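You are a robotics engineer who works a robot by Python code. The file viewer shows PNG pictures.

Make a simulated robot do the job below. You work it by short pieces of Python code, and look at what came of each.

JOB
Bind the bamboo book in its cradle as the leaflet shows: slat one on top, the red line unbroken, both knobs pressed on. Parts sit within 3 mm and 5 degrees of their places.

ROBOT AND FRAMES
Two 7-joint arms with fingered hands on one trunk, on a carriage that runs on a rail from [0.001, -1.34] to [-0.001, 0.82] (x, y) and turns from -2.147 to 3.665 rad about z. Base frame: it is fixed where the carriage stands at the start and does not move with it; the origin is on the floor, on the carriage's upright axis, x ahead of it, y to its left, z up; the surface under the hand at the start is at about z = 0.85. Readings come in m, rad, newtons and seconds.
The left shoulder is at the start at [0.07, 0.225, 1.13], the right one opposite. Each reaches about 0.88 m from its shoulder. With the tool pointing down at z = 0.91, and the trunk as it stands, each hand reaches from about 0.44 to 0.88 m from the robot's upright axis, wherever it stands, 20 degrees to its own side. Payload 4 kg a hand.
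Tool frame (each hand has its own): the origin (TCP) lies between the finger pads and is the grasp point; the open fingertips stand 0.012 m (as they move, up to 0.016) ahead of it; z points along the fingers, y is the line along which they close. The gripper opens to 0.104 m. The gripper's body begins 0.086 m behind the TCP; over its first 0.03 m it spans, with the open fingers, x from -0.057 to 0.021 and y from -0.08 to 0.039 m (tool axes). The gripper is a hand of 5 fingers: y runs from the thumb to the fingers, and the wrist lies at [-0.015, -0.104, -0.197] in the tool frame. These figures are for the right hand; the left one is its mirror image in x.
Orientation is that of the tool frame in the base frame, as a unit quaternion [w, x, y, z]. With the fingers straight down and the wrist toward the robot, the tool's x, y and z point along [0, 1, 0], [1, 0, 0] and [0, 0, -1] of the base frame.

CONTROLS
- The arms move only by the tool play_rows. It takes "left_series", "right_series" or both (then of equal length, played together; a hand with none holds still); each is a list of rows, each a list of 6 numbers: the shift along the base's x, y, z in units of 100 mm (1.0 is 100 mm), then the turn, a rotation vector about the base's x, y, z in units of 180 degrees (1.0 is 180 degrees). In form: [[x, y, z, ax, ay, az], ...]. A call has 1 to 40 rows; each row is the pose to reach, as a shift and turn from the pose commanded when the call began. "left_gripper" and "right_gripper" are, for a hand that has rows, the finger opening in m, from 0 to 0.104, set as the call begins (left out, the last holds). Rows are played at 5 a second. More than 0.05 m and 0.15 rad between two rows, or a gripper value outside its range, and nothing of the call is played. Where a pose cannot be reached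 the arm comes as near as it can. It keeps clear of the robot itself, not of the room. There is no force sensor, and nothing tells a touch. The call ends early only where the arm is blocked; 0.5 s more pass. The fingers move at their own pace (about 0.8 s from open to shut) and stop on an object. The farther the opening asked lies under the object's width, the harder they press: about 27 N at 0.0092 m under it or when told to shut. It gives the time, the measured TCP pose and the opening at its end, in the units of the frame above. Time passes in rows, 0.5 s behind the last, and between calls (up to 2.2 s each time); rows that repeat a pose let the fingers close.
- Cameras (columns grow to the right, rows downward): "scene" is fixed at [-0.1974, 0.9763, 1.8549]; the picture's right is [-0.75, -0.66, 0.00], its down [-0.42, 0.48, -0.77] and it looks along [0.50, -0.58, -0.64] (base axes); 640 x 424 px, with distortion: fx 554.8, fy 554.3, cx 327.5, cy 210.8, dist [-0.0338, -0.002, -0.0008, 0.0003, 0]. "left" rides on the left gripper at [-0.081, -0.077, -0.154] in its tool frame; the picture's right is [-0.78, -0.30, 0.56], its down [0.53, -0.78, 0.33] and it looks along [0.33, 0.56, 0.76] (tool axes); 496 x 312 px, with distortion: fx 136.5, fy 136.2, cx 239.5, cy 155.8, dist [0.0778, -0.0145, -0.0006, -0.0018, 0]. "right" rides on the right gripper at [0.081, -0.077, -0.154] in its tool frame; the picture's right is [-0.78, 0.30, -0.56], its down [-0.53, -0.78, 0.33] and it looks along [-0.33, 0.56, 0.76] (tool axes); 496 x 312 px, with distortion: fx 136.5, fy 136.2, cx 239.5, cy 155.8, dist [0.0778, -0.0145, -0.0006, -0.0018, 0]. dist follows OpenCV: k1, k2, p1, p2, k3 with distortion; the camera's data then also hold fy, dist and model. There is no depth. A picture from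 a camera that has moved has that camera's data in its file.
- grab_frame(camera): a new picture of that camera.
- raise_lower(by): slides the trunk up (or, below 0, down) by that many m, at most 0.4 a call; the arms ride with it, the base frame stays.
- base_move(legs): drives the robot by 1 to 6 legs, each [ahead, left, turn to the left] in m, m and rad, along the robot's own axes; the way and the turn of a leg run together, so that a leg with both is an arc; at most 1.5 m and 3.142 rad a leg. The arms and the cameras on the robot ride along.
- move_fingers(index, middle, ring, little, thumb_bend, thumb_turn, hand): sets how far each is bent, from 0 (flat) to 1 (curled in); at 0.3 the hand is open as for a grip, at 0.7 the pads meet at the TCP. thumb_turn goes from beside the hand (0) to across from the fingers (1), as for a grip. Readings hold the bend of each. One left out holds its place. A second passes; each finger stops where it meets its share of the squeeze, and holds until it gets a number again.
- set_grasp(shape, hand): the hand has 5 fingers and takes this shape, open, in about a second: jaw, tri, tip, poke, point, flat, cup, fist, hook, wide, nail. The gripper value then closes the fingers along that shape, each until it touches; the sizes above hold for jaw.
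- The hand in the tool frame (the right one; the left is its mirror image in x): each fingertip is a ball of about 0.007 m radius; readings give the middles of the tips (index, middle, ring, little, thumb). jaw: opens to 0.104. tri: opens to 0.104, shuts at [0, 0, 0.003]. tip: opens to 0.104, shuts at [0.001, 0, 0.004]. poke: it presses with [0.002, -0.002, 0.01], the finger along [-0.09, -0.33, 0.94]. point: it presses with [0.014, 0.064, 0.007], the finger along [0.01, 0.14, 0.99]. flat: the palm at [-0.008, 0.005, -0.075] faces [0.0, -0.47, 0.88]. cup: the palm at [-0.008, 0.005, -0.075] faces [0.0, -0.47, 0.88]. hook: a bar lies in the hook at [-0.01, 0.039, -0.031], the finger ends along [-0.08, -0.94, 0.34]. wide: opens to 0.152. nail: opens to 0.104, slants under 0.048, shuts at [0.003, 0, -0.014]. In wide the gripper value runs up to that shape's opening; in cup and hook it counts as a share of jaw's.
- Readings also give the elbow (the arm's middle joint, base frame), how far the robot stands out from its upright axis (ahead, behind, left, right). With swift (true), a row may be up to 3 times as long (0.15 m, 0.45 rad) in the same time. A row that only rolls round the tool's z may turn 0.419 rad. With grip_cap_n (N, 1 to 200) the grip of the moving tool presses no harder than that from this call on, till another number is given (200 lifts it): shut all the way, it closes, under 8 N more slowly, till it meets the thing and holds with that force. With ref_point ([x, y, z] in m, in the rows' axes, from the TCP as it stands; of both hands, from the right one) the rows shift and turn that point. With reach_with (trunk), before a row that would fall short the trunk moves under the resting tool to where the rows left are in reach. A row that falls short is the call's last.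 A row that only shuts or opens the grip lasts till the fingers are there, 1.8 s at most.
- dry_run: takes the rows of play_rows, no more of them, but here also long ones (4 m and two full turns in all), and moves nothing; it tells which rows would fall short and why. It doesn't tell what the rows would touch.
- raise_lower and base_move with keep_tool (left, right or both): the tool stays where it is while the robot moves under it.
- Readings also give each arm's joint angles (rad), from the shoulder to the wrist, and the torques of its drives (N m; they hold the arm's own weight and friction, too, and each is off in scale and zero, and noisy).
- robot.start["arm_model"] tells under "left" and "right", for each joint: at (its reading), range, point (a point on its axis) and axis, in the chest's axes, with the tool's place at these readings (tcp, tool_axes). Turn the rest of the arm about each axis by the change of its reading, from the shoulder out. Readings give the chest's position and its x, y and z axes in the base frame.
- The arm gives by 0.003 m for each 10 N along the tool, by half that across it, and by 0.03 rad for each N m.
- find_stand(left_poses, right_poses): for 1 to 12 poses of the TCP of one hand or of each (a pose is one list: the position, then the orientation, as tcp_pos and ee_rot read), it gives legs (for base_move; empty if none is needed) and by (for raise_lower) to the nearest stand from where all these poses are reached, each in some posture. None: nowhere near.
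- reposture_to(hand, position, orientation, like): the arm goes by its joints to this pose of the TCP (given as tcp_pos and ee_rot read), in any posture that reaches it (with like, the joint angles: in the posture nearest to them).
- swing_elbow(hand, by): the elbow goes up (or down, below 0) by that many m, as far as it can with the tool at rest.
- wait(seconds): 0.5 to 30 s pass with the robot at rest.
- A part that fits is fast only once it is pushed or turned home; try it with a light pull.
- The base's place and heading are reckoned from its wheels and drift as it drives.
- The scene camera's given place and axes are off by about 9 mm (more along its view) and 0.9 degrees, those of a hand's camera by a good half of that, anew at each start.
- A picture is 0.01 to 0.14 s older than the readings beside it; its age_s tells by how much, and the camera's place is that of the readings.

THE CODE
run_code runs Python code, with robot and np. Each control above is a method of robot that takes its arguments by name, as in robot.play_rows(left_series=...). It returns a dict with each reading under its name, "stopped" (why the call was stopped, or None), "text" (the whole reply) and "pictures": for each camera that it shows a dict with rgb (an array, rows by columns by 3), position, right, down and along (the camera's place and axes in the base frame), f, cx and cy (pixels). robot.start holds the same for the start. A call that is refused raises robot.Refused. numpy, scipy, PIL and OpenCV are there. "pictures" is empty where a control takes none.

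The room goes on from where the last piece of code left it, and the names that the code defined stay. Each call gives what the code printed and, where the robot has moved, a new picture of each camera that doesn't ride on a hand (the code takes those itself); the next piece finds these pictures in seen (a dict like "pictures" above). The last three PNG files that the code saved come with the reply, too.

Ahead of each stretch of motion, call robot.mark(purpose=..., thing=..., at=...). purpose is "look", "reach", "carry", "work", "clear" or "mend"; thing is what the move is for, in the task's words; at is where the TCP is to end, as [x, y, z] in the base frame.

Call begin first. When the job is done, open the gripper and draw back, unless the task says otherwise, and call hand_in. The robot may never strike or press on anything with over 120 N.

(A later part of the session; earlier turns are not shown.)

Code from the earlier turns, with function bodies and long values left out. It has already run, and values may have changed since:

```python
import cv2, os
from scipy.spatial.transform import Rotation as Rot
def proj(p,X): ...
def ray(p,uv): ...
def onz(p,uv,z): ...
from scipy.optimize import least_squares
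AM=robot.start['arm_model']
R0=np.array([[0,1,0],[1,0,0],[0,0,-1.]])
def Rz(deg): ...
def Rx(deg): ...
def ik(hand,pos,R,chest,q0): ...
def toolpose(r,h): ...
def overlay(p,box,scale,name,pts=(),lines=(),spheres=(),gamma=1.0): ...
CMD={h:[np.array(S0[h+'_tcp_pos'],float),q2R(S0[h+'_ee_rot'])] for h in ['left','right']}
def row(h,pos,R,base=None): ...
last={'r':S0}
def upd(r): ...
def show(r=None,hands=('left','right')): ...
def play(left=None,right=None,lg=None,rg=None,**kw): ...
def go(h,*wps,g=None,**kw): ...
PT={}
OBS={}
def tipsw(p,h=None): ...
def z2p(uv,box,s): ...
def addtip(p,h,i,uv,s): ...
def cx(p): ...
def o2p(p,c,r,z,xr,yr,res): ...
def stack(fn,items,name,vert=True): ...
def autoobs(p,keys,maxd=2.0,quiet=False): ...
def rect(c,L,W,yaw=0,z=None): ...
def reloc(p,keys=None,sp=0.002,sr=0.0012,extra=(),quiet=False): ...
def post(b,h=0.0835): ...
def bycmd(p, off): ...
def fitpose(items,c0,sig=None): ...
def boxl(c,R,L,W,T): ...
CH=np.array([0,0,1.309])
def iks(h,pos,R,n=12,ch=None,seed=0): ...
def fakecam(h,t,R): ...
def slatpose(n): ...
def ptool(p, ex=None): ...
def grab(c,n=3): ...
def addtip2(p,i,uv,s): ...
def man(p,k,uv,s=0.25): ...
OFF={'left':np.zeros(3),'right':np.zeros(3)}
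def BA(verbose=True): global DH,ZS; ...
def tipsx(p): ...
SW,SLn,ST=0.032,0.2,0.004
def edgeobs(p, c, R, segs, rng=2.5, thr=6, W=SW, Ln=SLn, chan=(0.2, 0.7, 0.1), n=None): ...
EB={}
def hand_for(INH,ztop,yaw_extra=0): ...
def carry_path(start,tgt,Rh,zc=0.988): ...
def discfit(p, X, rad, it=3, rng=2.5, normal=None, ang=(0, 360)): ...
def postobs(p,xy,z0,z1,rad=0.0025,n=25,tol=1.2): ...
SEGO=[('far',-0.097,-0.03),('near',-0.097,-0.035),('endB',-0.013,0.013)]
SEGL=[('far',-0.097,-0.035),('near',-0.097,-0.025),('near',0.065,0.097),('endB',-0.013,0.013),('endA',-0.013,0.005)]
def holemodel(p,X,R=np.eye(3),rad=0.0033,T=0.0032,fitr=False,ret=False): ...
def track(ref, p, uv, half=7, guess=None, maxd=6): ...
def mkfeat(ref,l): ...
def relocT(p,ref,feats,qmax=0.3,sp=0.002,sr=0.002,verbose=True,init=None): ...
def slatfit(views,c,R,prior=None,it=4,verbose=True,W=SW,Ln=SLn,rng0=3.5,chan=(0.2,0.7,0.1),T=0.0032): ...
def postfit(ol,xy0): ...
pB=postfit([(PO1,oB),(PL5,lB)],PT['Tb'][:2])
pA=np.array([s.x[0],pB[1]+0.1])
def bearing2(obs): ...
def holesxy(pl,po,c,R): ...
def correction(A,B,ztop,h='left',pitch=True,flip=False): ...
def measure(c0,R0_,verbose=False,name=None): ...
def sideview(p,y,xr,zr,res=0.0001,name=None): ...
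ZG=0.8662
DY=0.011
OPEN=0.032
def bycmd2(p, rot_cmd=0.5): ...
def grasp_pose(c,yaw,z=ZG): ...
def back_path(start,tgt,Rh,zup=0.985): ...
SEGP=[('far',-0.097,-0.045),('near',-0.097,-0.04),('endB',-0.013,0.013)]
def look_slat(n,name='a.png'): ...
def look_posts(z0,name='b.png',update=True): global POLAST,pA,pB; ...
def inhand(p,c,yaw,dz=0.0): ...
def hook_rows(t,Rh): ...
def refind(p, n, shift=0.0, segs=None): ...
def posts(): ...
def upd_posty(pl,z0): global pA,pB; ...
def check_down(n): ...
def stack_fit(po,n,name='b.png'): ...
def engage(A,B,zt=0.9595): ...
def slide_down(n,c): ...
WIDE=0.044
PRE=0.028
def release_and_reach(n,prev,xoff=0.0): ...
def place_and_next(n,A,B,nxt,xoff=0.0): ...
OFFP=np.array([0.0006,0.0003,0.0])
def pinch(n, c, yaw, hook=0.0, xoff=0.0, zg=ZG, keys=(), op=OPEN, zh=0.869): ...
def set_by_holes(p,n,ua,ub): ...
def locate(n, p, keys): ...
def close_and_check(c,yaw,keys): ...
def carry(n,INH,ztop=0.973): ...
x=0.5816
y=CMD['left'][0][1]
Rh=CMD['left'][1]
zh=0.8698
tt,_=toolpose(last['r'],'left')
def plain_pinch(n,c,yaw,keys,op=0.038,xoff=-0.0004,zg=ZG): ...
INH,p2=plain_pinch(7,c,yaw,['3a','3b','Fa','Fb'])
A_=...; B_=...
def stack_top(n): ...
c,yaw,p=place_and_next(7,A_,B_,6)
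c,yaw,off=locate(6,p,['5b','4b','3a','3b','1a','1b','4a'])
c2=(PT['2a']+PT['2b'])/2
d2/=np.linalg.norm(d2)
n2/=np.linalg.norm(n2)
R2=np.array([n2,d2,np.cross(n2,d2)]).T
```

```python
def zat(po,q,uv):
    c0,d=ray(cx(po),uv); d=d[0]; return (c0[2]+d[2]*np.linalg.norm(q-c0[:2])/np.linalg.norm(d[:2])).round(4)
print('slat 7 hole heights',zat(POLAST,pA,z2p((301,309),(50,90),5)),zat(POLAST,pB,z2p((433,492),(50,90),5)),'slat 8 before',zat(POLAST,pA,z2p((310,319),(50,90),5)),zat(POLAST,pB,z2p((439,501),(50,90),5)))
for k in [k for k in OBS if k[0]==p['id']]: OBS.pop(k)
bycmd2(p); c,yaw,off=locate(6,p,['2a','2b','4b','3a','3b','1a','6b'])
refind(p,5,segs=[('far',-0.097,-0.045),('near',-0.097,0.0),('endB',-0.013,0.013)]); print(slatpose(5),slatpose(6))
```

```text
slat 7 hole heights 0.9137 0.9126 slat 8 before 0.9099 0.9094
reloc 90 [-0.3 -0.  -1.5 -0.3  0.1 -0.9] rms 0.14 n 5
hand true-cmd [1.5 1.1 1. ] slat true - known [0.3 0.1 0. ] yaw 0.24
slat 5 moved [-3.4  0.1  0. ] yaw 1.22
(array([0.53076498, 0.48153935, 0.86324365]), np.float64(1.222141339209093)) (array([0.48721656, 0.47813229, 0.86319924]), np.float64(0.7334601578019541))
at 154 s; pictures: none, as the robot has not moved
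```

```python
Rh=Rz(0.6)@R0; x=0.485; y=0.4781-DY-0.001
rows=[(0,0.888),(0,0.880),(0,0.8735),(0.0003,0.8712),(0.003,0.870),(0.008,0.8693),(0.0138,0.869),(0.013,0.869),(0.009,0.8688),(0.009,0.868),(0.0102,ZG)]
play(left=[((x+dx,y,z),Rh) for dx,z in rows],lg=OPEN); show(hands=['left'])
tt,_=toolpose(last['r'],'left')
if tt[2]<ZG+0.0035:
    INH,p2=close_and_check(c,0.3,['2a','2b','4b','3a','3b','1a'])
    print(ptool(p2)[0])
```

```text
left tcp [0.4959 0.467  0.8672] err mm [0.7 0.9 1. ] rot err deg [ 0.   -0.16  0.21] w 0.0309
   tips [[-0.0097, 0.0227, 0.0033], [0.0077, 0.0228, 0.0041], [0.0252, -0.0075, -0.0542], [0.0362, -0.0082, -0.0614], [-0.0001, -0.0237, 0.0022]] bend [0.58, 0.57, 0.95, 0.96, 0.58, 1.0]
   q [-0.07, 0.99, -0.138, 1.642, 0.841, -0.787, 0.209] tau [5.73, 11.5, 5.6, 3.22, 0.06, 0.45, 0.05] elbow [0.0759, 0.5076, 1.1195]
t 157.0 chest [-0.0003, 0.0, 1.3101]
left tcp [0.497  0.4671 0.8646] err mm [ 1.8  1.  -1.6] rot err deg [ 0.08 -0.08  0.05] w 0.0291
   tips [[-0.0075, 0.0207, 0.0024], [0.0087, 0.0209, 0.0027], [0.025, -0.0068, -0.0593], [0.036, -0.0076, -0.0662], [0.0004, -0.0213, 0.0031]] bend [0.6, 0.6, 0.98, 0.99, 0.59, 1.0]
   q [-0.068, 0.988, -0.141, 1.641, 0.843, -0.787, 0.208] tau [6.72, 12.36, 6.39, 3.31, -0.01, 0.4, -0.01] elbow [0.0785, 0.5068, 1.1202]
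t 158.0 chest [0.0004, 0.0001, 1.31]
true-cmd [-0.4  0.8 -0.3] 4
in hand [11.8  0.4  2.6] [-0.07  0.24  1.17]
[0.49484046 0.46688026 0.86588219]
at 158 s; pictures: scene, b.png
```

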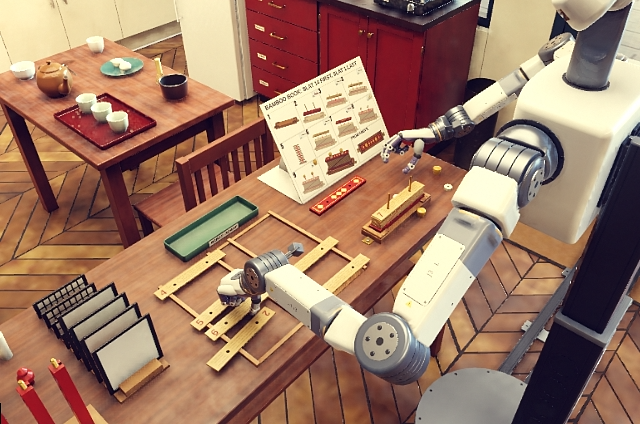

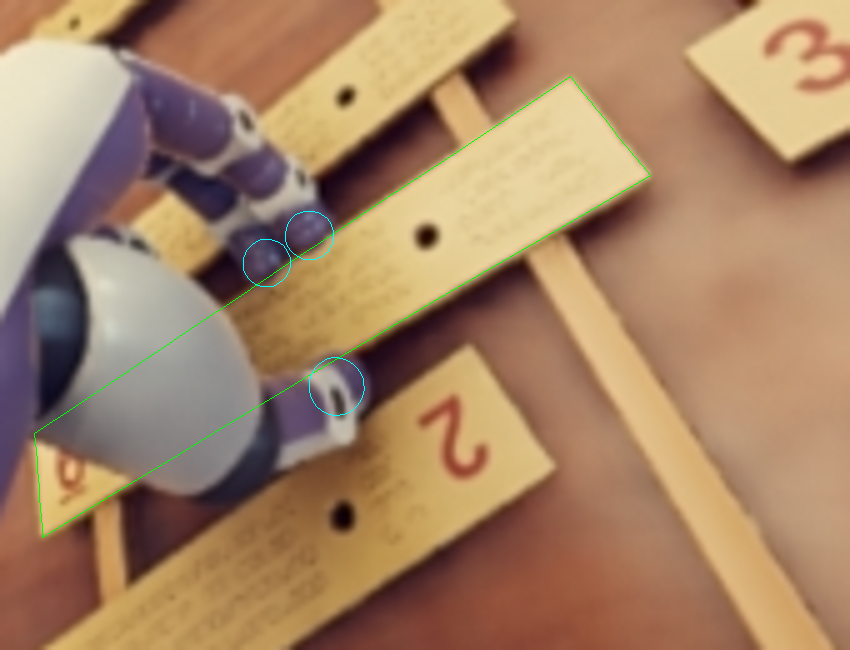

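```python
X=onz(cx(p2),z2p((346,96),(180,120),5),ZS)[0]; d=X-PT['5b']; PT['5a']=PT['5a']+d; PT['5b']=X
c0,y0=slatpose(5); c5,R5=slatfit([(p2,[('far',-0.097,-0.06),('near',-0.097,-0.045),('near',-0.01,0.005),('endB',-0.013,0.013)],'b')],c0,Rz(y0),prior=(c0,Rz(y0),np.array([.02,.01,.0001,.001,.001,.1])),verbose=False)
PT['5a']=c5+R5@[0,0.05,0]; PT['5b']=c5+R5@[0,-0.05,0]; print(slatpose(5))
def stack_top(n): return 0.8806+0.00412*(15-n)
A_,B_,c,R,pl,po=carry(6,INH)
```

```text
(array([0.54819125, 0.48276768, 0.86323029]), np.float64(3.472122347120687))
width 0.0282 q [0.428, 0.04, -0.986, 2.014, -0.164, -1.862, 0.909]
reloc left 93 [ 0.9 -0.2  1.   0.6  0.1  0.4] n 11 / 11 med err 0.06 max 0.52
reloc right 94 [-0.5  0.   0.4  0.7 -0.5 -0.1] n 14 / 14 med err 0.04 max 0.46
dA [-0.31  1.04] dB [-0.77  1.04] zA 0.9711 zB [0.9703 0.9717] roll 0.4
at 163 s; pictures: scene, a.png
```

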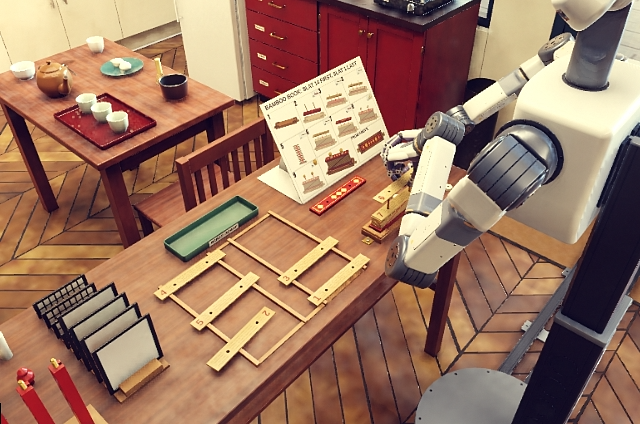

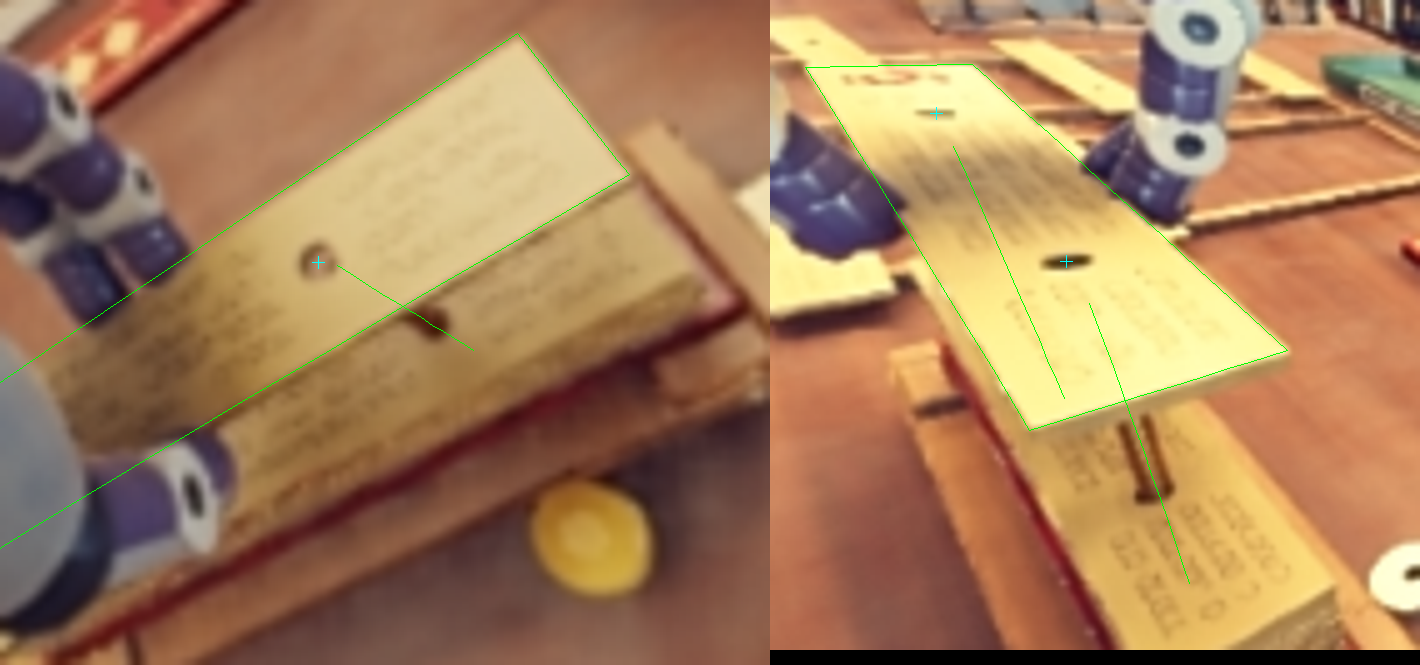

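```python
def stack_fit(po,n,name='d.png'):
    pc,py=posts(); z=stack_top(n); out=[]
    for seg in [('endB',-0.012,0.012),('endA',-0.014,0.0)]:
        eo=edgeobs(po,np.r_[pc[:2],z],Rz(py),[seg],rng=2.5)
        if len(eo)<3: out.append(None); continue
        s=least_squares(lambda x:[(proj(cx(po),Rz(py)@e[1]+np.r_[pc[:2],x[0]])-e[2])@e[3] for e in eo],[z],x_scale=1e-3,loss='soft_l1',f_scale=0.3); out.append(round(s.x[0],4))
    print('top slat',n,'ends at z',out,'expected',round(z,4))
    overlay(cx(po),(50,90,220,270),5,name,lines=[rect(np.r_[pc[:2],z],0.2,0.032,py)])
    STK[n]=out
STK={}
def stack_ok(n): return all(v is not None and abs(v-stack_top(n))<0.0025 for v in STK[n])
c,yaw,p=place_and_next(6,A_,B_,5)
if stack_ok(6):
    INH,p2=plain_pinch(5,c,yaw,['3a','3b','2b','2a','4b','1a'])
    if INH is not None and INH[0][2]<0.0042:
        A_,B_,c,R,pl,po=carry(5,INH)
```

```text
engaged dA [ 0.6  -0.72] dB [ 0.61 -0.7 ] z 0.96 0.958
down: err [ 0.6 -0.2 -2.1] [-0.12 -0.01 -0.13] [9.58, -4.28, 3.53, 5.78, -0.55, 0.37, -0.03]
slat 5 seen - known mm [-1.3 -1.3  0. ] yaw 4.37 3.47
reloc right 98 [-0.3 -1.2  1.3  0.4 -0.7 -0. ] n 14 / 14 med err 0.04 max 1.01
posts moved [(np.float64(0.09), 21), (np.float64(0.08), 25)] [0.4294 0.0164] [ 0.4296 -0.0836]
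top slat 6 ends at z [np.float64(0.9163), np.float64(0.9176)] expected 0.9177
left tcp [0.5502 0.4716 0.8656] err mm [ 2.7  1.5 -0.6] rot err deg [0.08 0.08 0.09] w 0.0281
   tips [[-0.0081, 0.0223, 0.0042], [0.0082, 0.0204, 0.0038], [0.0248, -0.0071, -0.0606], [0.0365, -0.0079, -0.0657], [0.0, -0.0214, 0.0027]] bend [0.59, 0.59, 0.98, 0.99, 0.6, 1.0]
   q [0.157, 0.86, -0.19, 1.484, 0.766, -0.888, 0.173] tau [9.06, 12.21, 6.29, 4.61, 0.01, 0.61, 0.03] elbow [0.1253, 0.4814, 1.0901]
t 173.2 chest [0.0006, -0.0005, 1.3101]
true-cmd [ 1.1  1.5 -0.5] 3
in hand [11.3  0.6  2.3] [-0.08  0.02  1.65]
width 0.028 q [0.429, 0.042, -0.99, 2.014, -0.162, -1.859, 0.906]
reloc left 100 [-0.2  0.5  0.8  0.5  1.1  1.2] n 11 / 11 med err 0.07 max 0.6
reloc right 101 [ 0.3 -0.6  1.3  0.6 -0.8 -0.1] n 14 / 14 med err 0.04 max 0.83
dA [-0.2   0.05] dB [-0.81  0.08] zA 0.9714 zB [0.9717 0.9736] roll 0.2
at 178 s; pictures: scene, d.png, b.png, a.png
```

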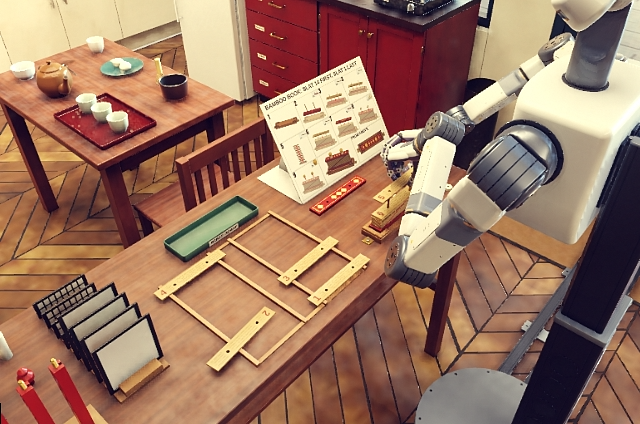

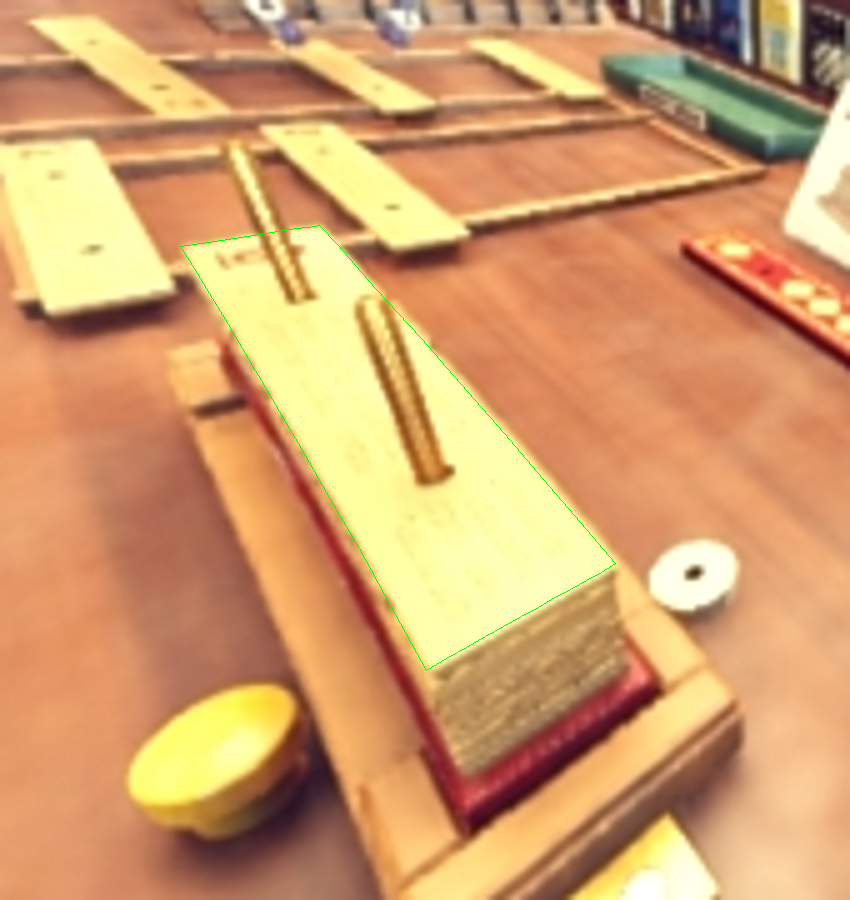

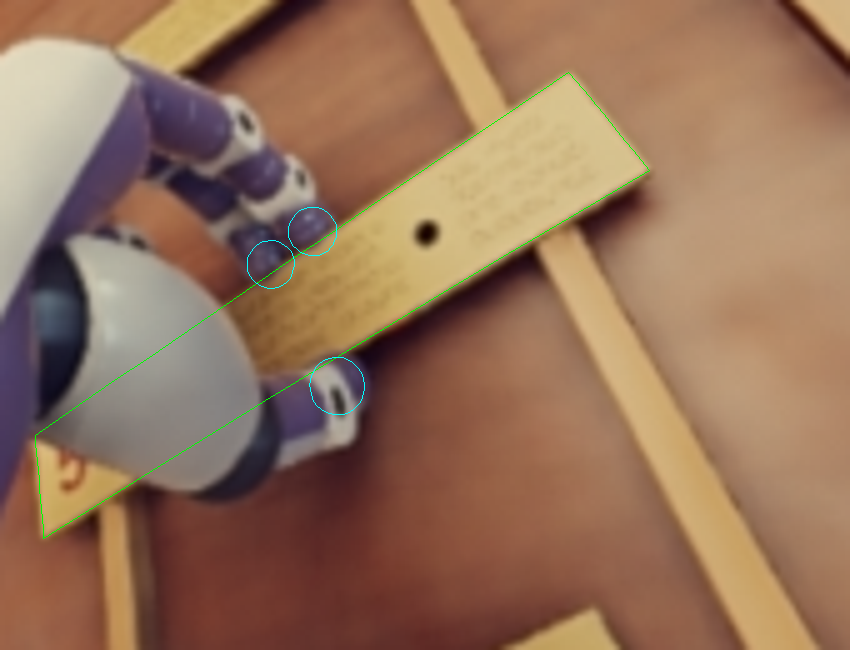

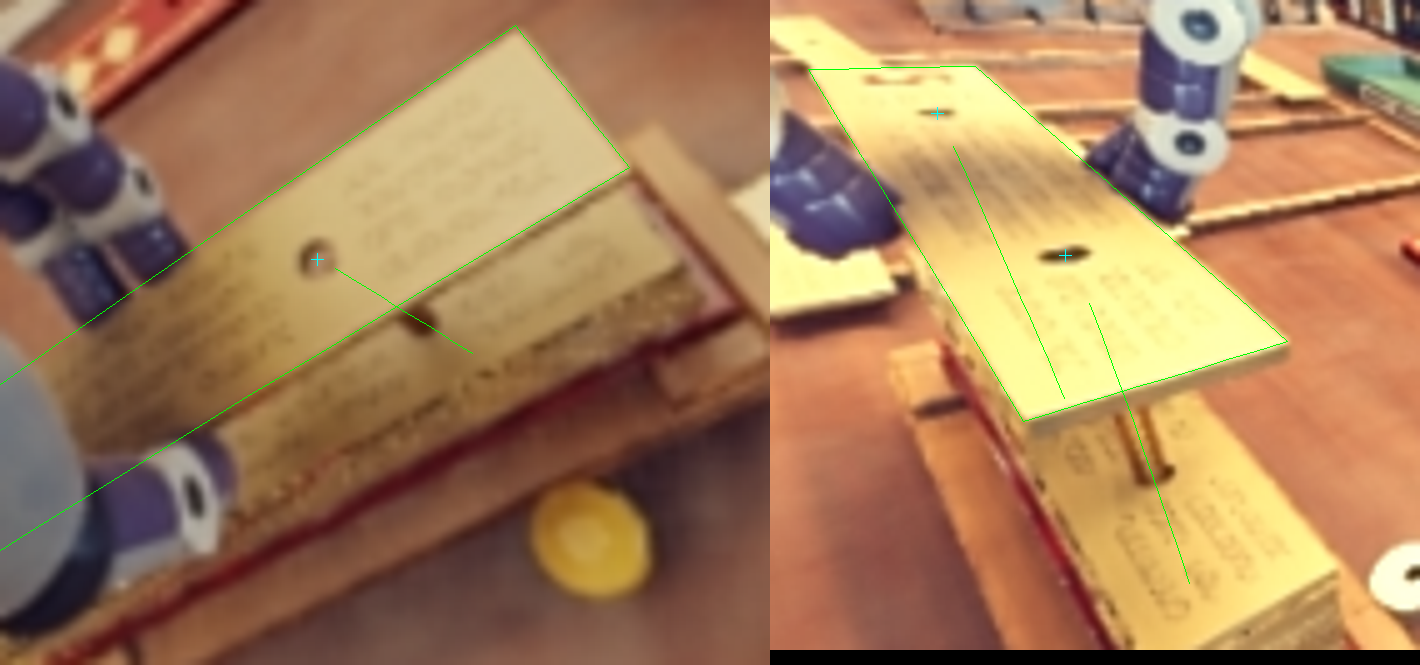

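```python
def stack_top(n): return 0.8806+0.00405*(15-n)
c,yaw,p=place_and_next(5,A_,B_,4)
if stack_ok(5):
    INH,p2=pinch(4,c,yaw,hook=-0.008,keys=[],op=0.034)
    if INH[0][2]<0.0042 and last['r']['left_tcp_pos'][2]<ZG+0.0035:
        A_,B_,c,R,pl,po=carry(4,INH)
```

```text
engaged dA [0.1 0.3] dB [0.25 0.3 ] z 0.9594 0.9591
down: err [ 0.3  0.6 -1.1] [ 0.02  0.21 -0.13] [8.52, -4.95, 2.65, 5.79, -0.45, 0.31, 0.06]
slat 4 seen - known mm [ 0.1 -0.4  0. ] yaw 0.46 0.69
reloc right 105 [-0.7 -0.5  1.   0.6 -0.6  0. ] n 14 / 14 med err 0.03 max 0.45
posts moved [(np.float64(-0.08), 15), (np.float64(-0.05), 25)] [0.4293 0.0164] [ 0.4296 -0.0836]
top slat 5 ends at z [np.float64(0.9194), np.float64(0.9214)] expected 0.9211
left tcp [0.6708 0.4727 0.8648] err mm [ 1.6  1.1 -1.4] rot err deg [ 0.08 -0.24  0.19] w 0.0288
   tips [[-0.008, 0.0219, 0.0037], [0.0088, 0.0209, 0.0037], [0.0251, -0.0073, -0.0602], [0.036, -0.0081, -0.0659], [0.0005, -0.0219, 0.0034]] bend [0.59, 0.59, 0.98, 0.99, 0.59, 1.0]
   q [0.648, 0.627, -0.311, 0.901, 0.806, -0.867, -0.209] tau [14.11, 7.91, 3.84, 4.88, 0.17, 0.43, -0.03] elbow [0.2561, 0.4193, 1.1006]
t 188.8 chest [-0.0008, -0.0009, 1.3093]
in hand [10.   0.7  2.4] [-0.1   0.08  0.39]
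width 0.0279 q [0.408, 0.03, -0.972, 2.018, -0.194, -1.862, 0.901]
reloc left 107 [ 2.   1.1 -1.6  1.2 -0.4 -0.2] n 10 / 11 med err 0.07 max 0.55
reloc right 108 [-0.8  0.1  0.7  0.8 -0.4 -0.1] n 14 / 14 med err 0.03 max 0.34
dA [0.02 0.48] dB [-0.72  0.5 ] zA 0.9707 zB [0.9714 0.9728] roll -1.2
at 194 s; pictures: scene, d.png, b.png, a.png
```

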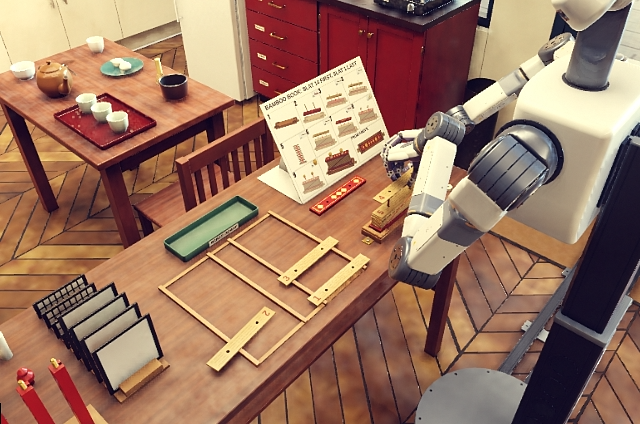

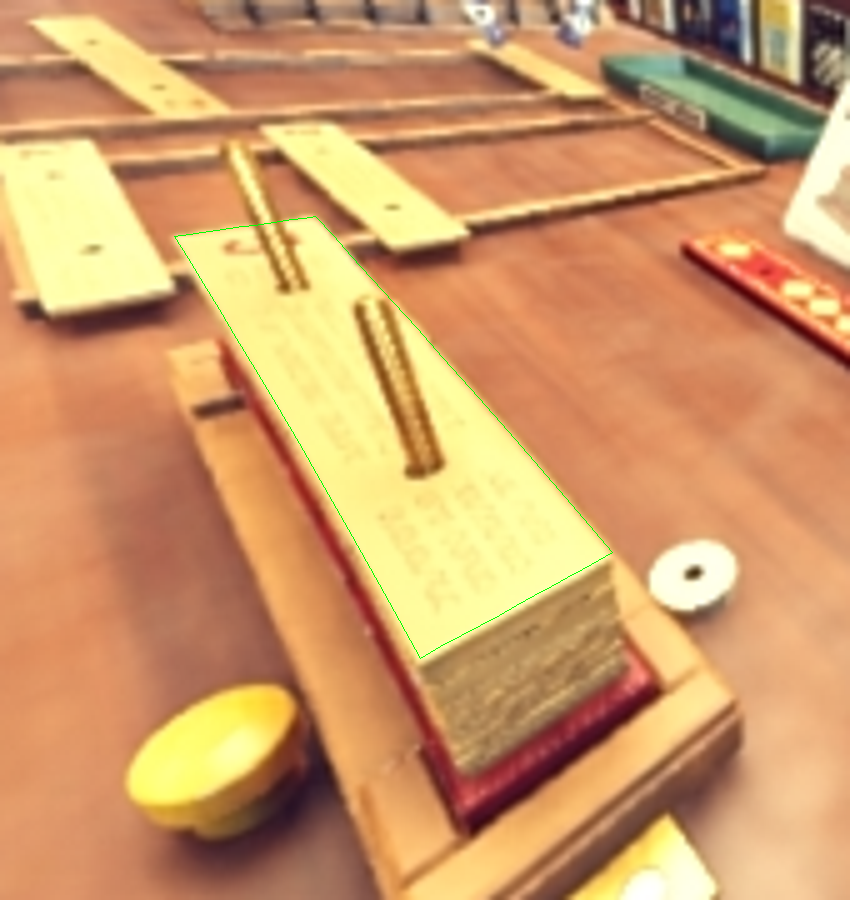

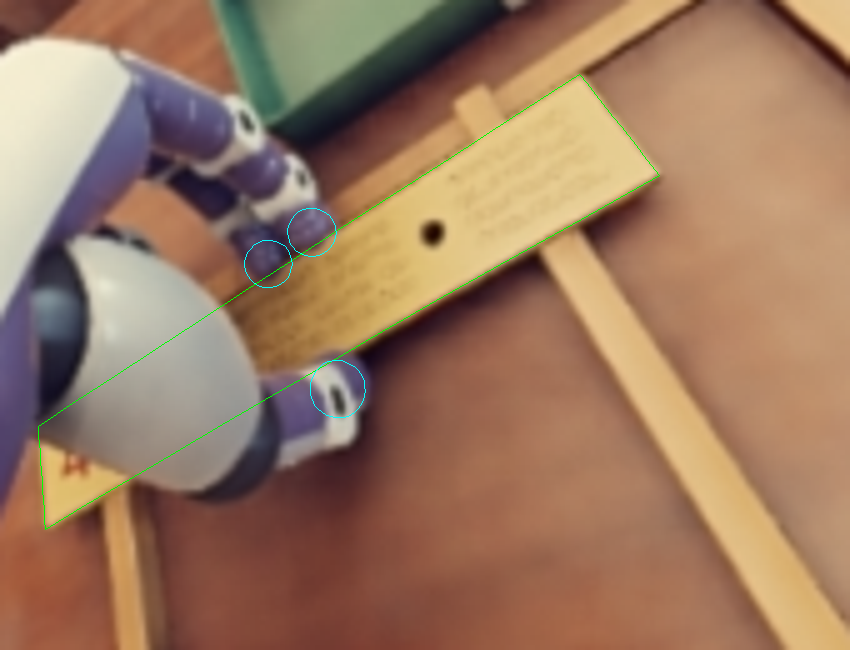

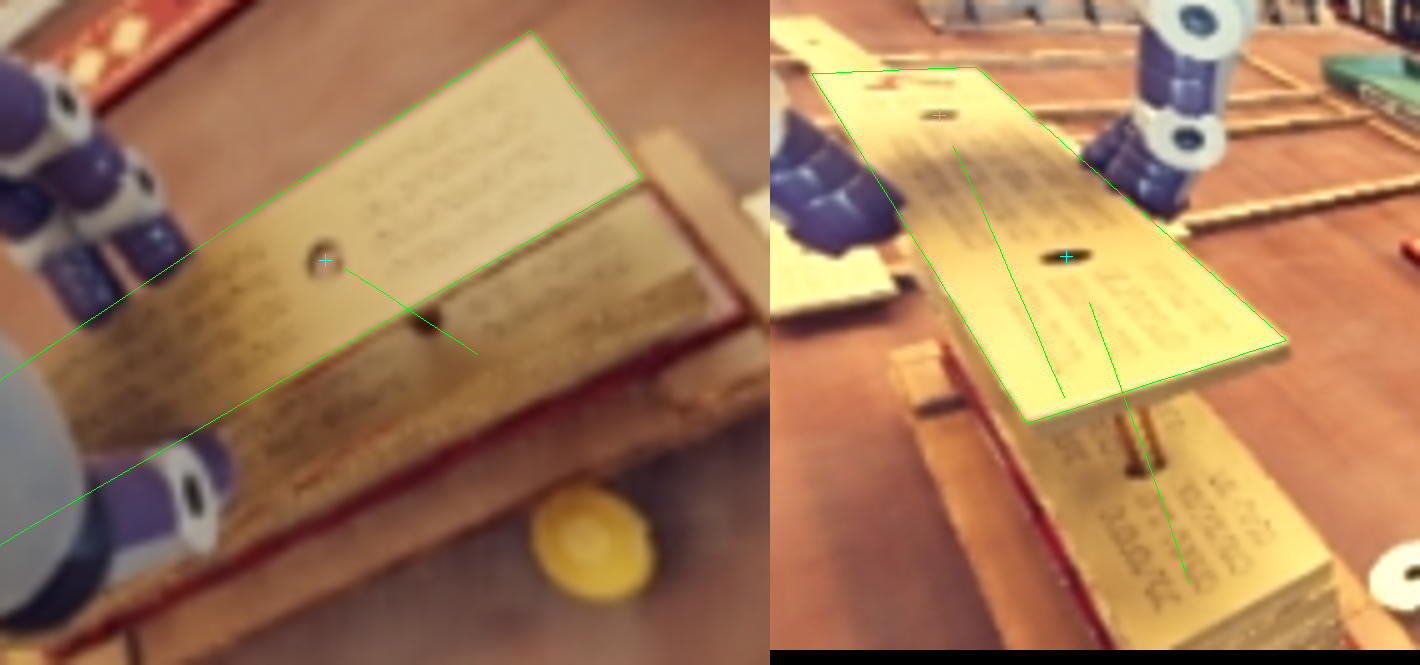

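```python
def stack_top(n): return 0.8805+0.0040*(15-n)
c,yaw,p=place_and_next(4,A_,B_,3)
if stack_ok(4):
    INH,p2=plain_pinch(3,c,yaw,['1a','1b','Fa'])
    if INH is not None and INH[0][2]<0.0042:
        A_,B_,c,R,pl,po=carry(3,INH)
```

```text
engaged dA [0.26 0.09] dB [0.66 0.1 ] z 0.9597 0.9588
down: err [ 1.3 -0.2 -1.6] [ 0.04  0.07 -0.19] [8.64, -4.77, 2.75, 6.1, -0.49, 0.28, 0.01]
slat 3 seen - known mm [ 2.  -0.6  0. ] yaw 1.08 1.55
reloc right 112 [-0.8 -0.4  0.7  0.6 -0.5 -0.1] n 14 / 14 med err 0.05 max 0.54
posts moved [(np.float64(0.06), 13), (np.float64(0.05), 25)] [0.4294 0.0164] [ 0.4296 -0.0836]
top slat 4 ends at z [np.float64(0.9234), np.float64(0.9251)] expected 0.9245
left tcp [0.4923 0.2449 0.8651] err mm [-0.1 -0.5 -1.1] rot err deg [0.08 0.08 0.05] w 0.0305
   tips [[-0.0086, 0.0215, 0.0033], [0.0092, 0.0213, 0.0029], [0.025, -0.007, -0.0605], [0.0347, -0.0086, -0.0674], [0.0, -0.021, 0.0027]] bend [0.6, 0.6, 0.99, 1.0, 0.58, 1.0]
   q [0.096, 0.651, -0.449, 1.95, 0.251, -1.175, 0.654] tau [7.84, 6.28, 4.86, 5.77, -0.3, 0.47, 0.02] elbow [0.1127, 0.4219, 1.0389]
t 202.8 chest [-0.0007, -0.0007, 1.3093]
true-cmd [-1.8  0.7 -1.2] 3
in hand [11.5  0.2  1.7] [-0.17  0.03  0.36]
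width 0.0303 q [0.414, 0.035, -0.974, 2.018, -0.175, -1.85, 0.915]
reloc left 114 [ 0.4  0.5  0.6  1.1  0.5 -0.8] n 11 / 11 med err 0.09 max 0.33
reloc right 115 [-0.4  0.1  0.8  0.8 -0.6 -0.3] n 12 / 14 med err 0.03 max 0.19
dA [ 0.32 -0.19] dB [ 0.02 -0.08] zA 0.9714 zB [0.974  0.9761] roll -1.4
at 206 s; pictures: scene, d.png, b.png, a.png
```

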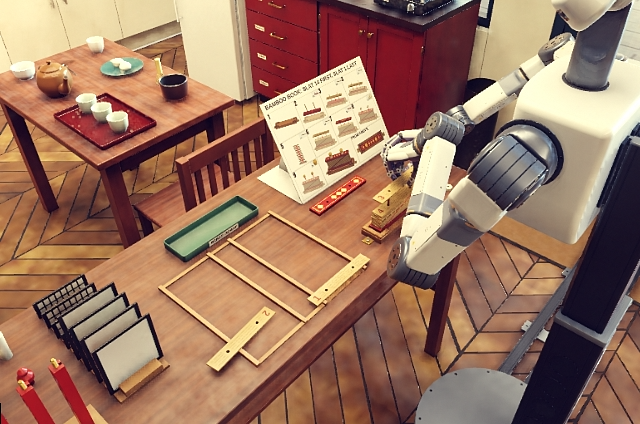

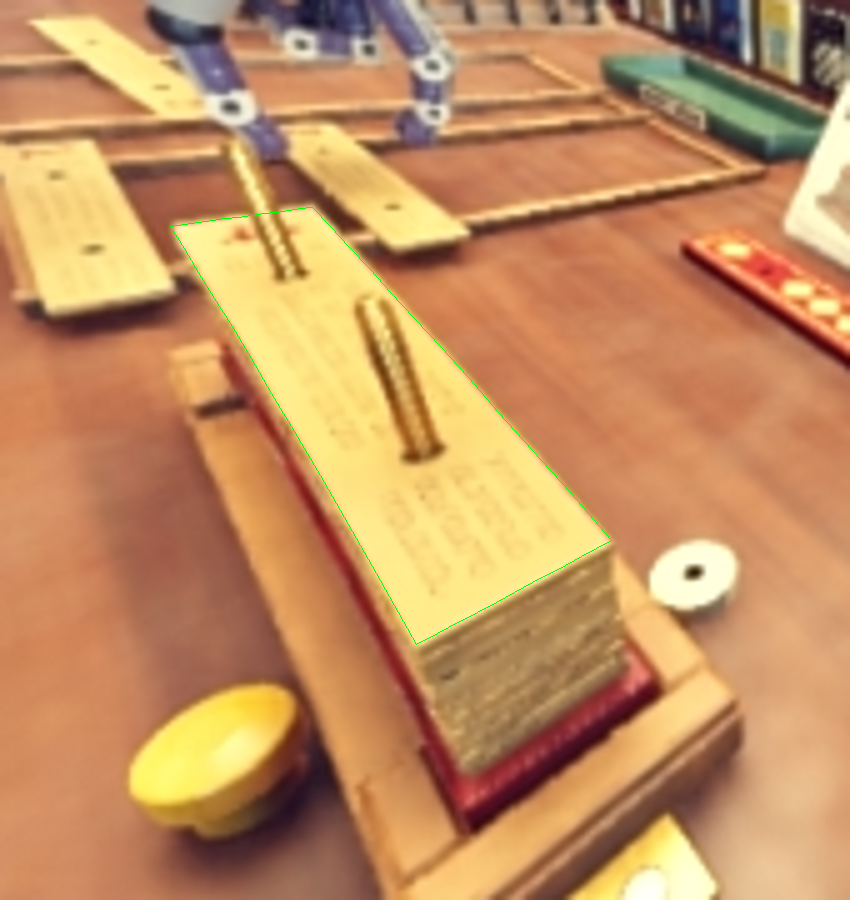

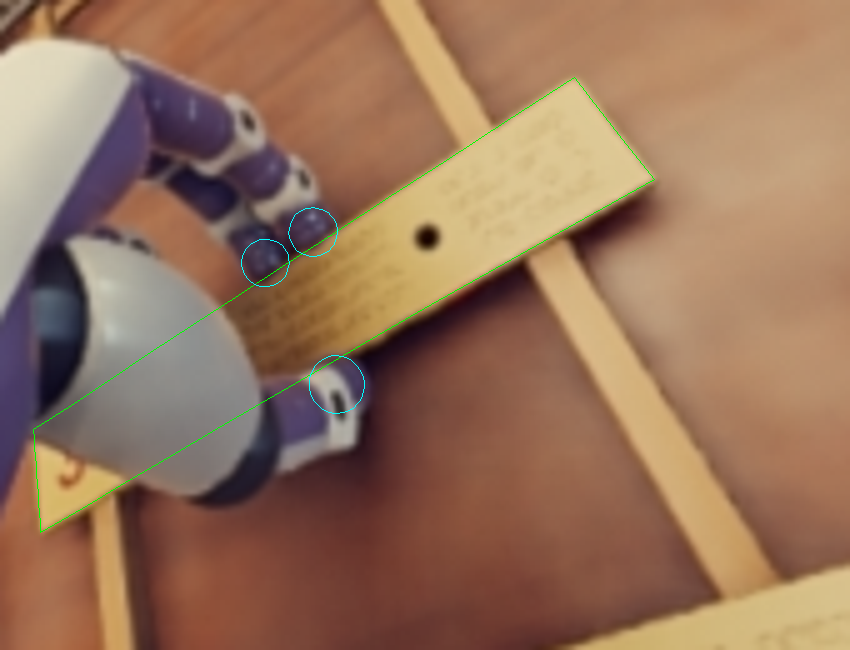

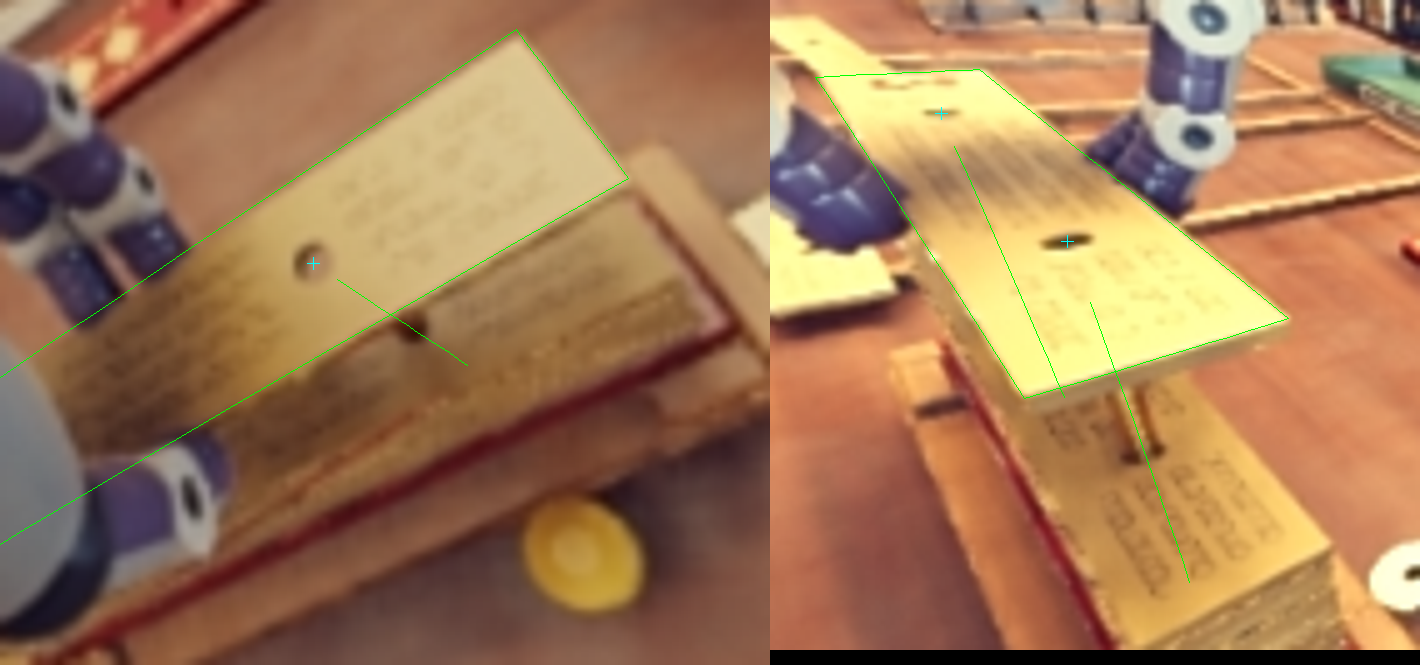

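```python
robot.mark(purpose='carry',thing='slat 3 onto the posts',at=np.r_[CMD['left'][0][:2],stack_top(3)+0.004].round(3).tolist())
ok,c,R,pl,po=engage(A_,B_)
if ok: slide_down(3,c)
show()
```

```text
engaged dA [0.34 0.48] dB [-0.11  0.48] z 0.9583 0.958
down: err [ 1.5 -0.7 -1.3] [-0.1  -0.17 -0.13] [8.37, -4.54, 2.63, 5.65, -0.6, 0.31, 0.04]
left tcp [ 0.4305 -0.0464  0.9305] err mm [ 1.5 -0.7 -1.3] rot err deg [-0.1  -0.17 -0.13] w 0.0303
   tips [[-0.0086, 0.0215, 0.0033], [0.0092, 0.0213, 0.0029], [0.0253, -0.0041, -0.0657], [0.0374, -0.0054, -0.0701], [0.0005, -0.021, 0.0038]] bend [0.6, 0.6, 1.0, 1.0, 0.59, 1.0]
   q [0.375, 0.058, -1.021, 1.929, -0.225, -1.761, 0.942] tau [8.37, -4.54, 2.63, 5.65, -0.6, 0.31, 0.04] elbow [0.2048, 0.2274, 0.9974]
right tcp [ 0.5285 -0.1573  0.9166] err mm [ 0.4 -0.1 -2.3] rot err deg [ 0.02  0.06 -0.01] w 0.051
   tips [[0.0095, 0.0325, 0.004], [-0.0084, 0.0334, 0.0037], [-0.0246, -0.0071, -0.0563], [-0.0361, -0.0085, -0.0624], [-0.0002, -0.0324, 0.003]] bend [0.51, 0.5, 0.95, 0.96, 0.51, 1.0]
   q [1.147, 0.981, -1.92, 1.593, -2.454, -0.367, -2.082] tau [13.29, 3.87, 7.22, 1.37, 0.3, -1.44, 0.16] elbow [0.254, -0.497, 1.2219]
t 208.7 chest [-0.0007, -0.0007, 1.3093]
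at 209 s; pictures: scene, c.png
```

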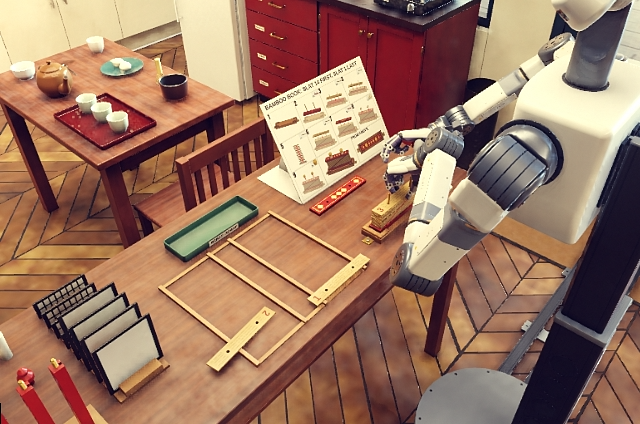

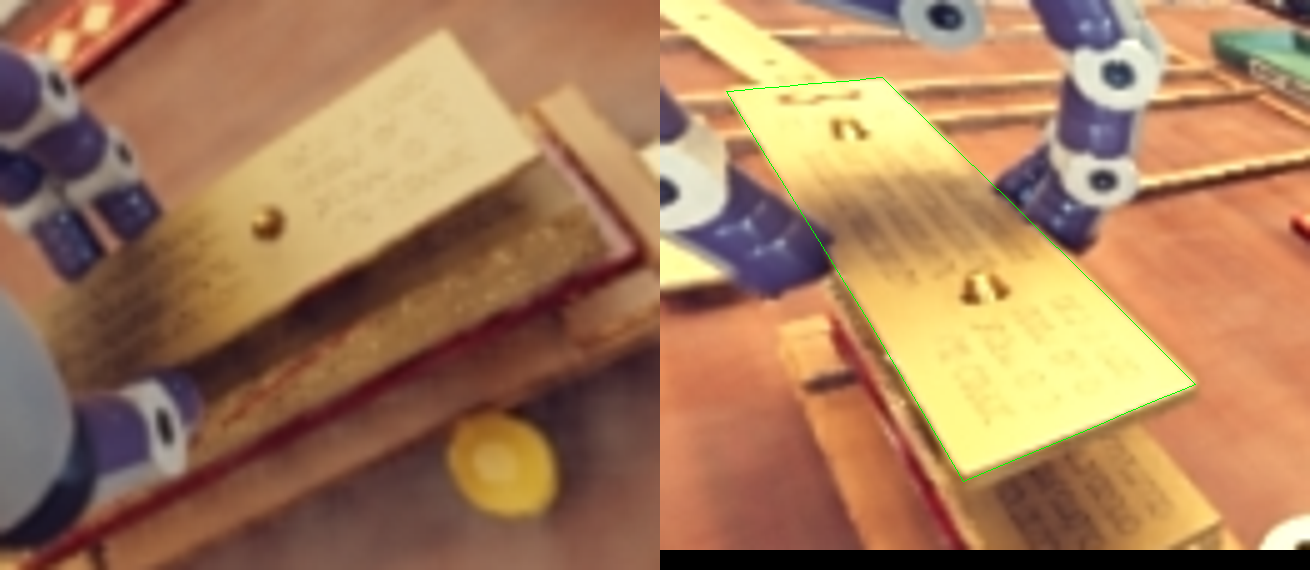

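```python
np.set_printoptions(linewidth=200,suppress=True)
print(np.array(AM['left']['range']))
c2,y2=slatpose(2); print(c2,y2,PT['2a'],PT['2b'])
q0=np.array(last['r']['left_joint angles']); CHn=np.array(last['r']['chest position']); print(CH,CHn)
def follow(h,q,poses,pr=True):
    out=[]
    for t,R in poses:
        q,e,mg=ik(h,np.array(t),R,CH,q); out.append((q,e,mg))
        if pr: print(np.round(t,3),round(np.degrees(Rot.from_matrix(R@R0.T).as_rotvec()[2])),q.round(2),round(e,2),round(mg,2))
    return out
for sg in(-170,190):
    print('turn',sg)
    ps=[(np.array([0.43,-0.046,0.985])+(np.array([0.44,0.53,0.90])-[0.43,-0.046,0.985])*u,Rz(sg*u)@R0) for u in np.linspace(0,1,10)]
    follow('left',q0,ps)
print(iks('left',[0.44,0.53,0.866],Rz(-170)@R0,n=20))
```

```text
[[-1.15192  2.96706]
 [-0.40143  2.56563]
 [-2.56563  2.56563]
 [ 0.03491  2.51327]
 [-2.86234  2.86234]
 [-2.00713  2.00713]
 [-3.00197  3.00197]]
[0.43893162 0.5283394  0.86188023] 9.624362256941094 [0.43059026 0.57752929 0.86572521] [0.44727298 0.47914952 0.85803525]
[0.    0.    1.309] [-0.0007 -0.0007  1.3093]
turn -170
[ 0.43  -0.046  0.985] 0 [ 0.27 -0.1  -0.84  2.03 -0.35 -1.83  0.69] 0.0 0.18
[0.431 0.018 0.976] -19 [ 1.13  0.55 -1.6   2.19  0.48 -1.42  1.35] 0.0 0.33
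[0.432 0.082 0.966] -38 [ 0.89  0.83 -1.33  2.22  0.63 -1.11  0.75] 0.0 0.3
[0.433 0.146 0.957] -57 [ 0.74  1.02 -1.12  2.13  1.05 -0.9   0.04] 0.0 0.38
[0.434 0.21  0.947] -76 [ 0.63  1.1  -0.95  1.97  1.52 -0.96 -0.7 ] 0.0 0.55
[0.436 0.274 0.938] -94 [ 0.64  1.12 -0.92  1.76  1.79 -1.19 -1.27] 0.0 0.76
[0.437 0.338 0.928] -113 [ 0.87  1.13 -1.17  1.54  1.95 -1.38 -1.75] 0.0 0.62
[0.438 0.402 0.919] -132 [ 1.1   1.1  -1.48  1.32  2.   -1.56 -2.18] 0.0 0.45
[0.439 0.466 0.909] -151 [ 1.22  1.04 -1.67  1.12  1.93 -1.69 -2.61] 0.0 0.32
[0.44 0.53 0.9 ] -170 [ 1.06  1.   -1.4   0.97  1.58 -1.84 -3.  ] 0.29 0.0
turn 190
[ 0.43  -0.046  0.985] 0 [ 0.27 -0.1  -0.84  2.03 -0.35 -1.83  0.69] 0.0 0.18
[0.431 0.018 0.976] 21 [ 0.11 -0.19 -0.68  2.07 -0.65 -1.84  0.73] 0.0 0.16
[0.432 0.082 0.966] 42 [ 0.06 -0.23 -0.54  2.07 -0.83 -1.88  0.87] 0.0 0.13
[0.433 0.146 0.957] 63 [ 0.06 -0.27 -0.37  2.05 -0.95 -1.93  1.01] 0.0 0.08
[0.434 0.21  0.947] 84 [ 0.12 -0.3  -0.16  1.98 -1.03 -1.97  1.16] 0.0 0.03
[0.436 0.274 0.938] 106 [ 0.23 -0.32  0.09  1.88 -1.1  -2.    1.31] 0.0 0.01
[0.437 0.338 0.928] 127 [ 0.4  -0.34  0.39  1.74 -1.19 -1.99  1.46] 0.0 0.02
[0.438 0.402 0.919] 148 [ 0.66 -0.34  0.8   1.55 -1.36 -1.9   1.63] 0.0 0.06
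[0.439 0.466 0.909] 169 [ 1.31 -0.22  1.81  1.3  -2.03 -1.43  1.97] 0.0 0.18
[0.44 0.53 0.9 ] -170 [ 1.28  0.09  1.81  0.95 -1.95 -1.65  2.29] 0.0 0.36
[(array([ 1.24794847,  0.13669212,  1.90937408,  0.85100421,  1.14881986,  1.58939673, -0.7790767 ]), np.float64(0.4177332748454443)), (array([ 1.19486806,  0.1213164 ,  1.79099938,  0.85173161, -1.86993419, -1.64335844,  2.341565  ]), np.float64(0.3637715585110093)), (array([ 1.21722656,  0.92478236, -1.83978892,  0.85101959, -1.31229163,  1.66220679,  0.05863109]), np.float64(0.34492320839136004))]
at 209 s; pictures: none, as the robot has not moved
```

```python
print(PRE,WIDE,OPEN,SEGP,SEGL,SEGO,EB,SW,SLn,OFFP,OFF)
d=PT['2a']-PT['2b']; tilt2=np.degrees(np.arcsin(d[2]/np.linalg.norm(d))); print(tilt2)
RS2=Rz(y2)@Rx(tilt2); Rh2=RS2@R0
t2=c2-Rh2@np.array([0.003,-0.0006,0]); t2[2]=0.8662; t2[:2]-=OFF['left'][:2]
s=CMD['left']
ps=[(s[0],s[1]),(s[0]+[0,0,0.0005],s[1])]+back_path(s,t2+[0,0,PRE],Rh2)
tx=robot.dry_run(left_series=[row('left',*q) for q in ps])['text']; print(len(ps),tx)
if 'every row' in tx:
    robot.mark(purpose='clear',thing='slat 3',at=(np.r_[s[0][:2],0.985]).round(3).tolist())
    play(lg=WIDE)
    robot.mark(purpose='reach',thing='slat 2',at=t2.round(3).tolist())
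    play(left=ps[2:]); show(hands=['left'])
    p=grab('left'); bycmd2(p)
    po=look_posts(stack_top(3),None); stack_fit(po,3)
    overlay(cx(p),(130,40,420,270),4,'a.png',lines=boxl(c2,RS2,0.2,0.032,0.004)[:1],spheres=[(x,0.007) for x in tipsx(p)[[0,1,4]]])
```

```text
0.028 0.044 0.032 [('far', -0.097, -0.045), ('near', -0.097, -0.04), ('endB', -0.013, 0.013)] [('far', -0.097, -0.035), ('near', -0.097, -0.025), ('near', 0.065, 0.097), ('endB', -0.013, 0.013), ('endA', -0.013, 0.005)] [('far', -0.097, -0.03), ('near', -0.097, -0.035), ('endB', -0.013, 0.013)] {('left', 'far'): 0.0, ('left', 'near'): 0.0, ('left', 'endA'): 0.0, ('left', 'endB'): 0.0, ('right', 'far'): 0.2, ('right', 'near'): 0.2, ('right', 'endA'): 0.2, ('right', 'endB'): 0.2} 0.032 0.2 [0.0006 0.0003 0.    ] {'left': array([ 0.00042835,  0.00043825, -0.00065594]), 'right': array([ 0.00123808, -0.00025494, -0.00129686])}
4.4068371030897895
21 every row is in reach
left fingertips at the last pose, as now bent (base frame): [[0.463, 0.52, 0.89], [0.46, 0.538, 0.891], [0.433, 0.544, 0.96], [0.429, 0.555, 0.966], [0.42, 0.522, 0.891]]
left tcp [0.441  0.5256 0.8923] err mm [ 1.4  0.5 -1.9] rot err deg [-0.33 -0.08  0.12] w 0.0441
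   tips [[-0.0089, 0.0294, 0.0041], [0.009, 0.0293, 0.0035], [0.0248, -0.0064, -0.0551], [0.0364, -0.0082, -0.0616], [-0.0001, -0.0299, 0.0031]] bend [0.53, 0.54, 0.95, 0.96, 0.52, 1.0]
   q [-0.401, 1.031, 0.185, 1.778, 0.745, -0.834, 0.358] tau [4.24, 12.37, 7.33, 3.73, -0.19, 0.56, 0.06] elbow [0.0215, 0.5195, 1.1463]
t 214.2 chest [-0.0006, -0.0008, 1.3087]
reloc right 119 [-0.6 -0.4  1.2  0.5 -0.7  0.1] n 14 / 14 med err 0.03 max 1.11
posts moved [(np.float64(-0.01), 22), (np.float64(-0.02), 25)] [0.4293 0.0164] [ 0.4296 -0.0836]
top slat 3 ends at z [np.float64(0.928), np.float64(0.9293)] expected 0.9285
at 214 s; pictures: scene, d.png, a.png
```

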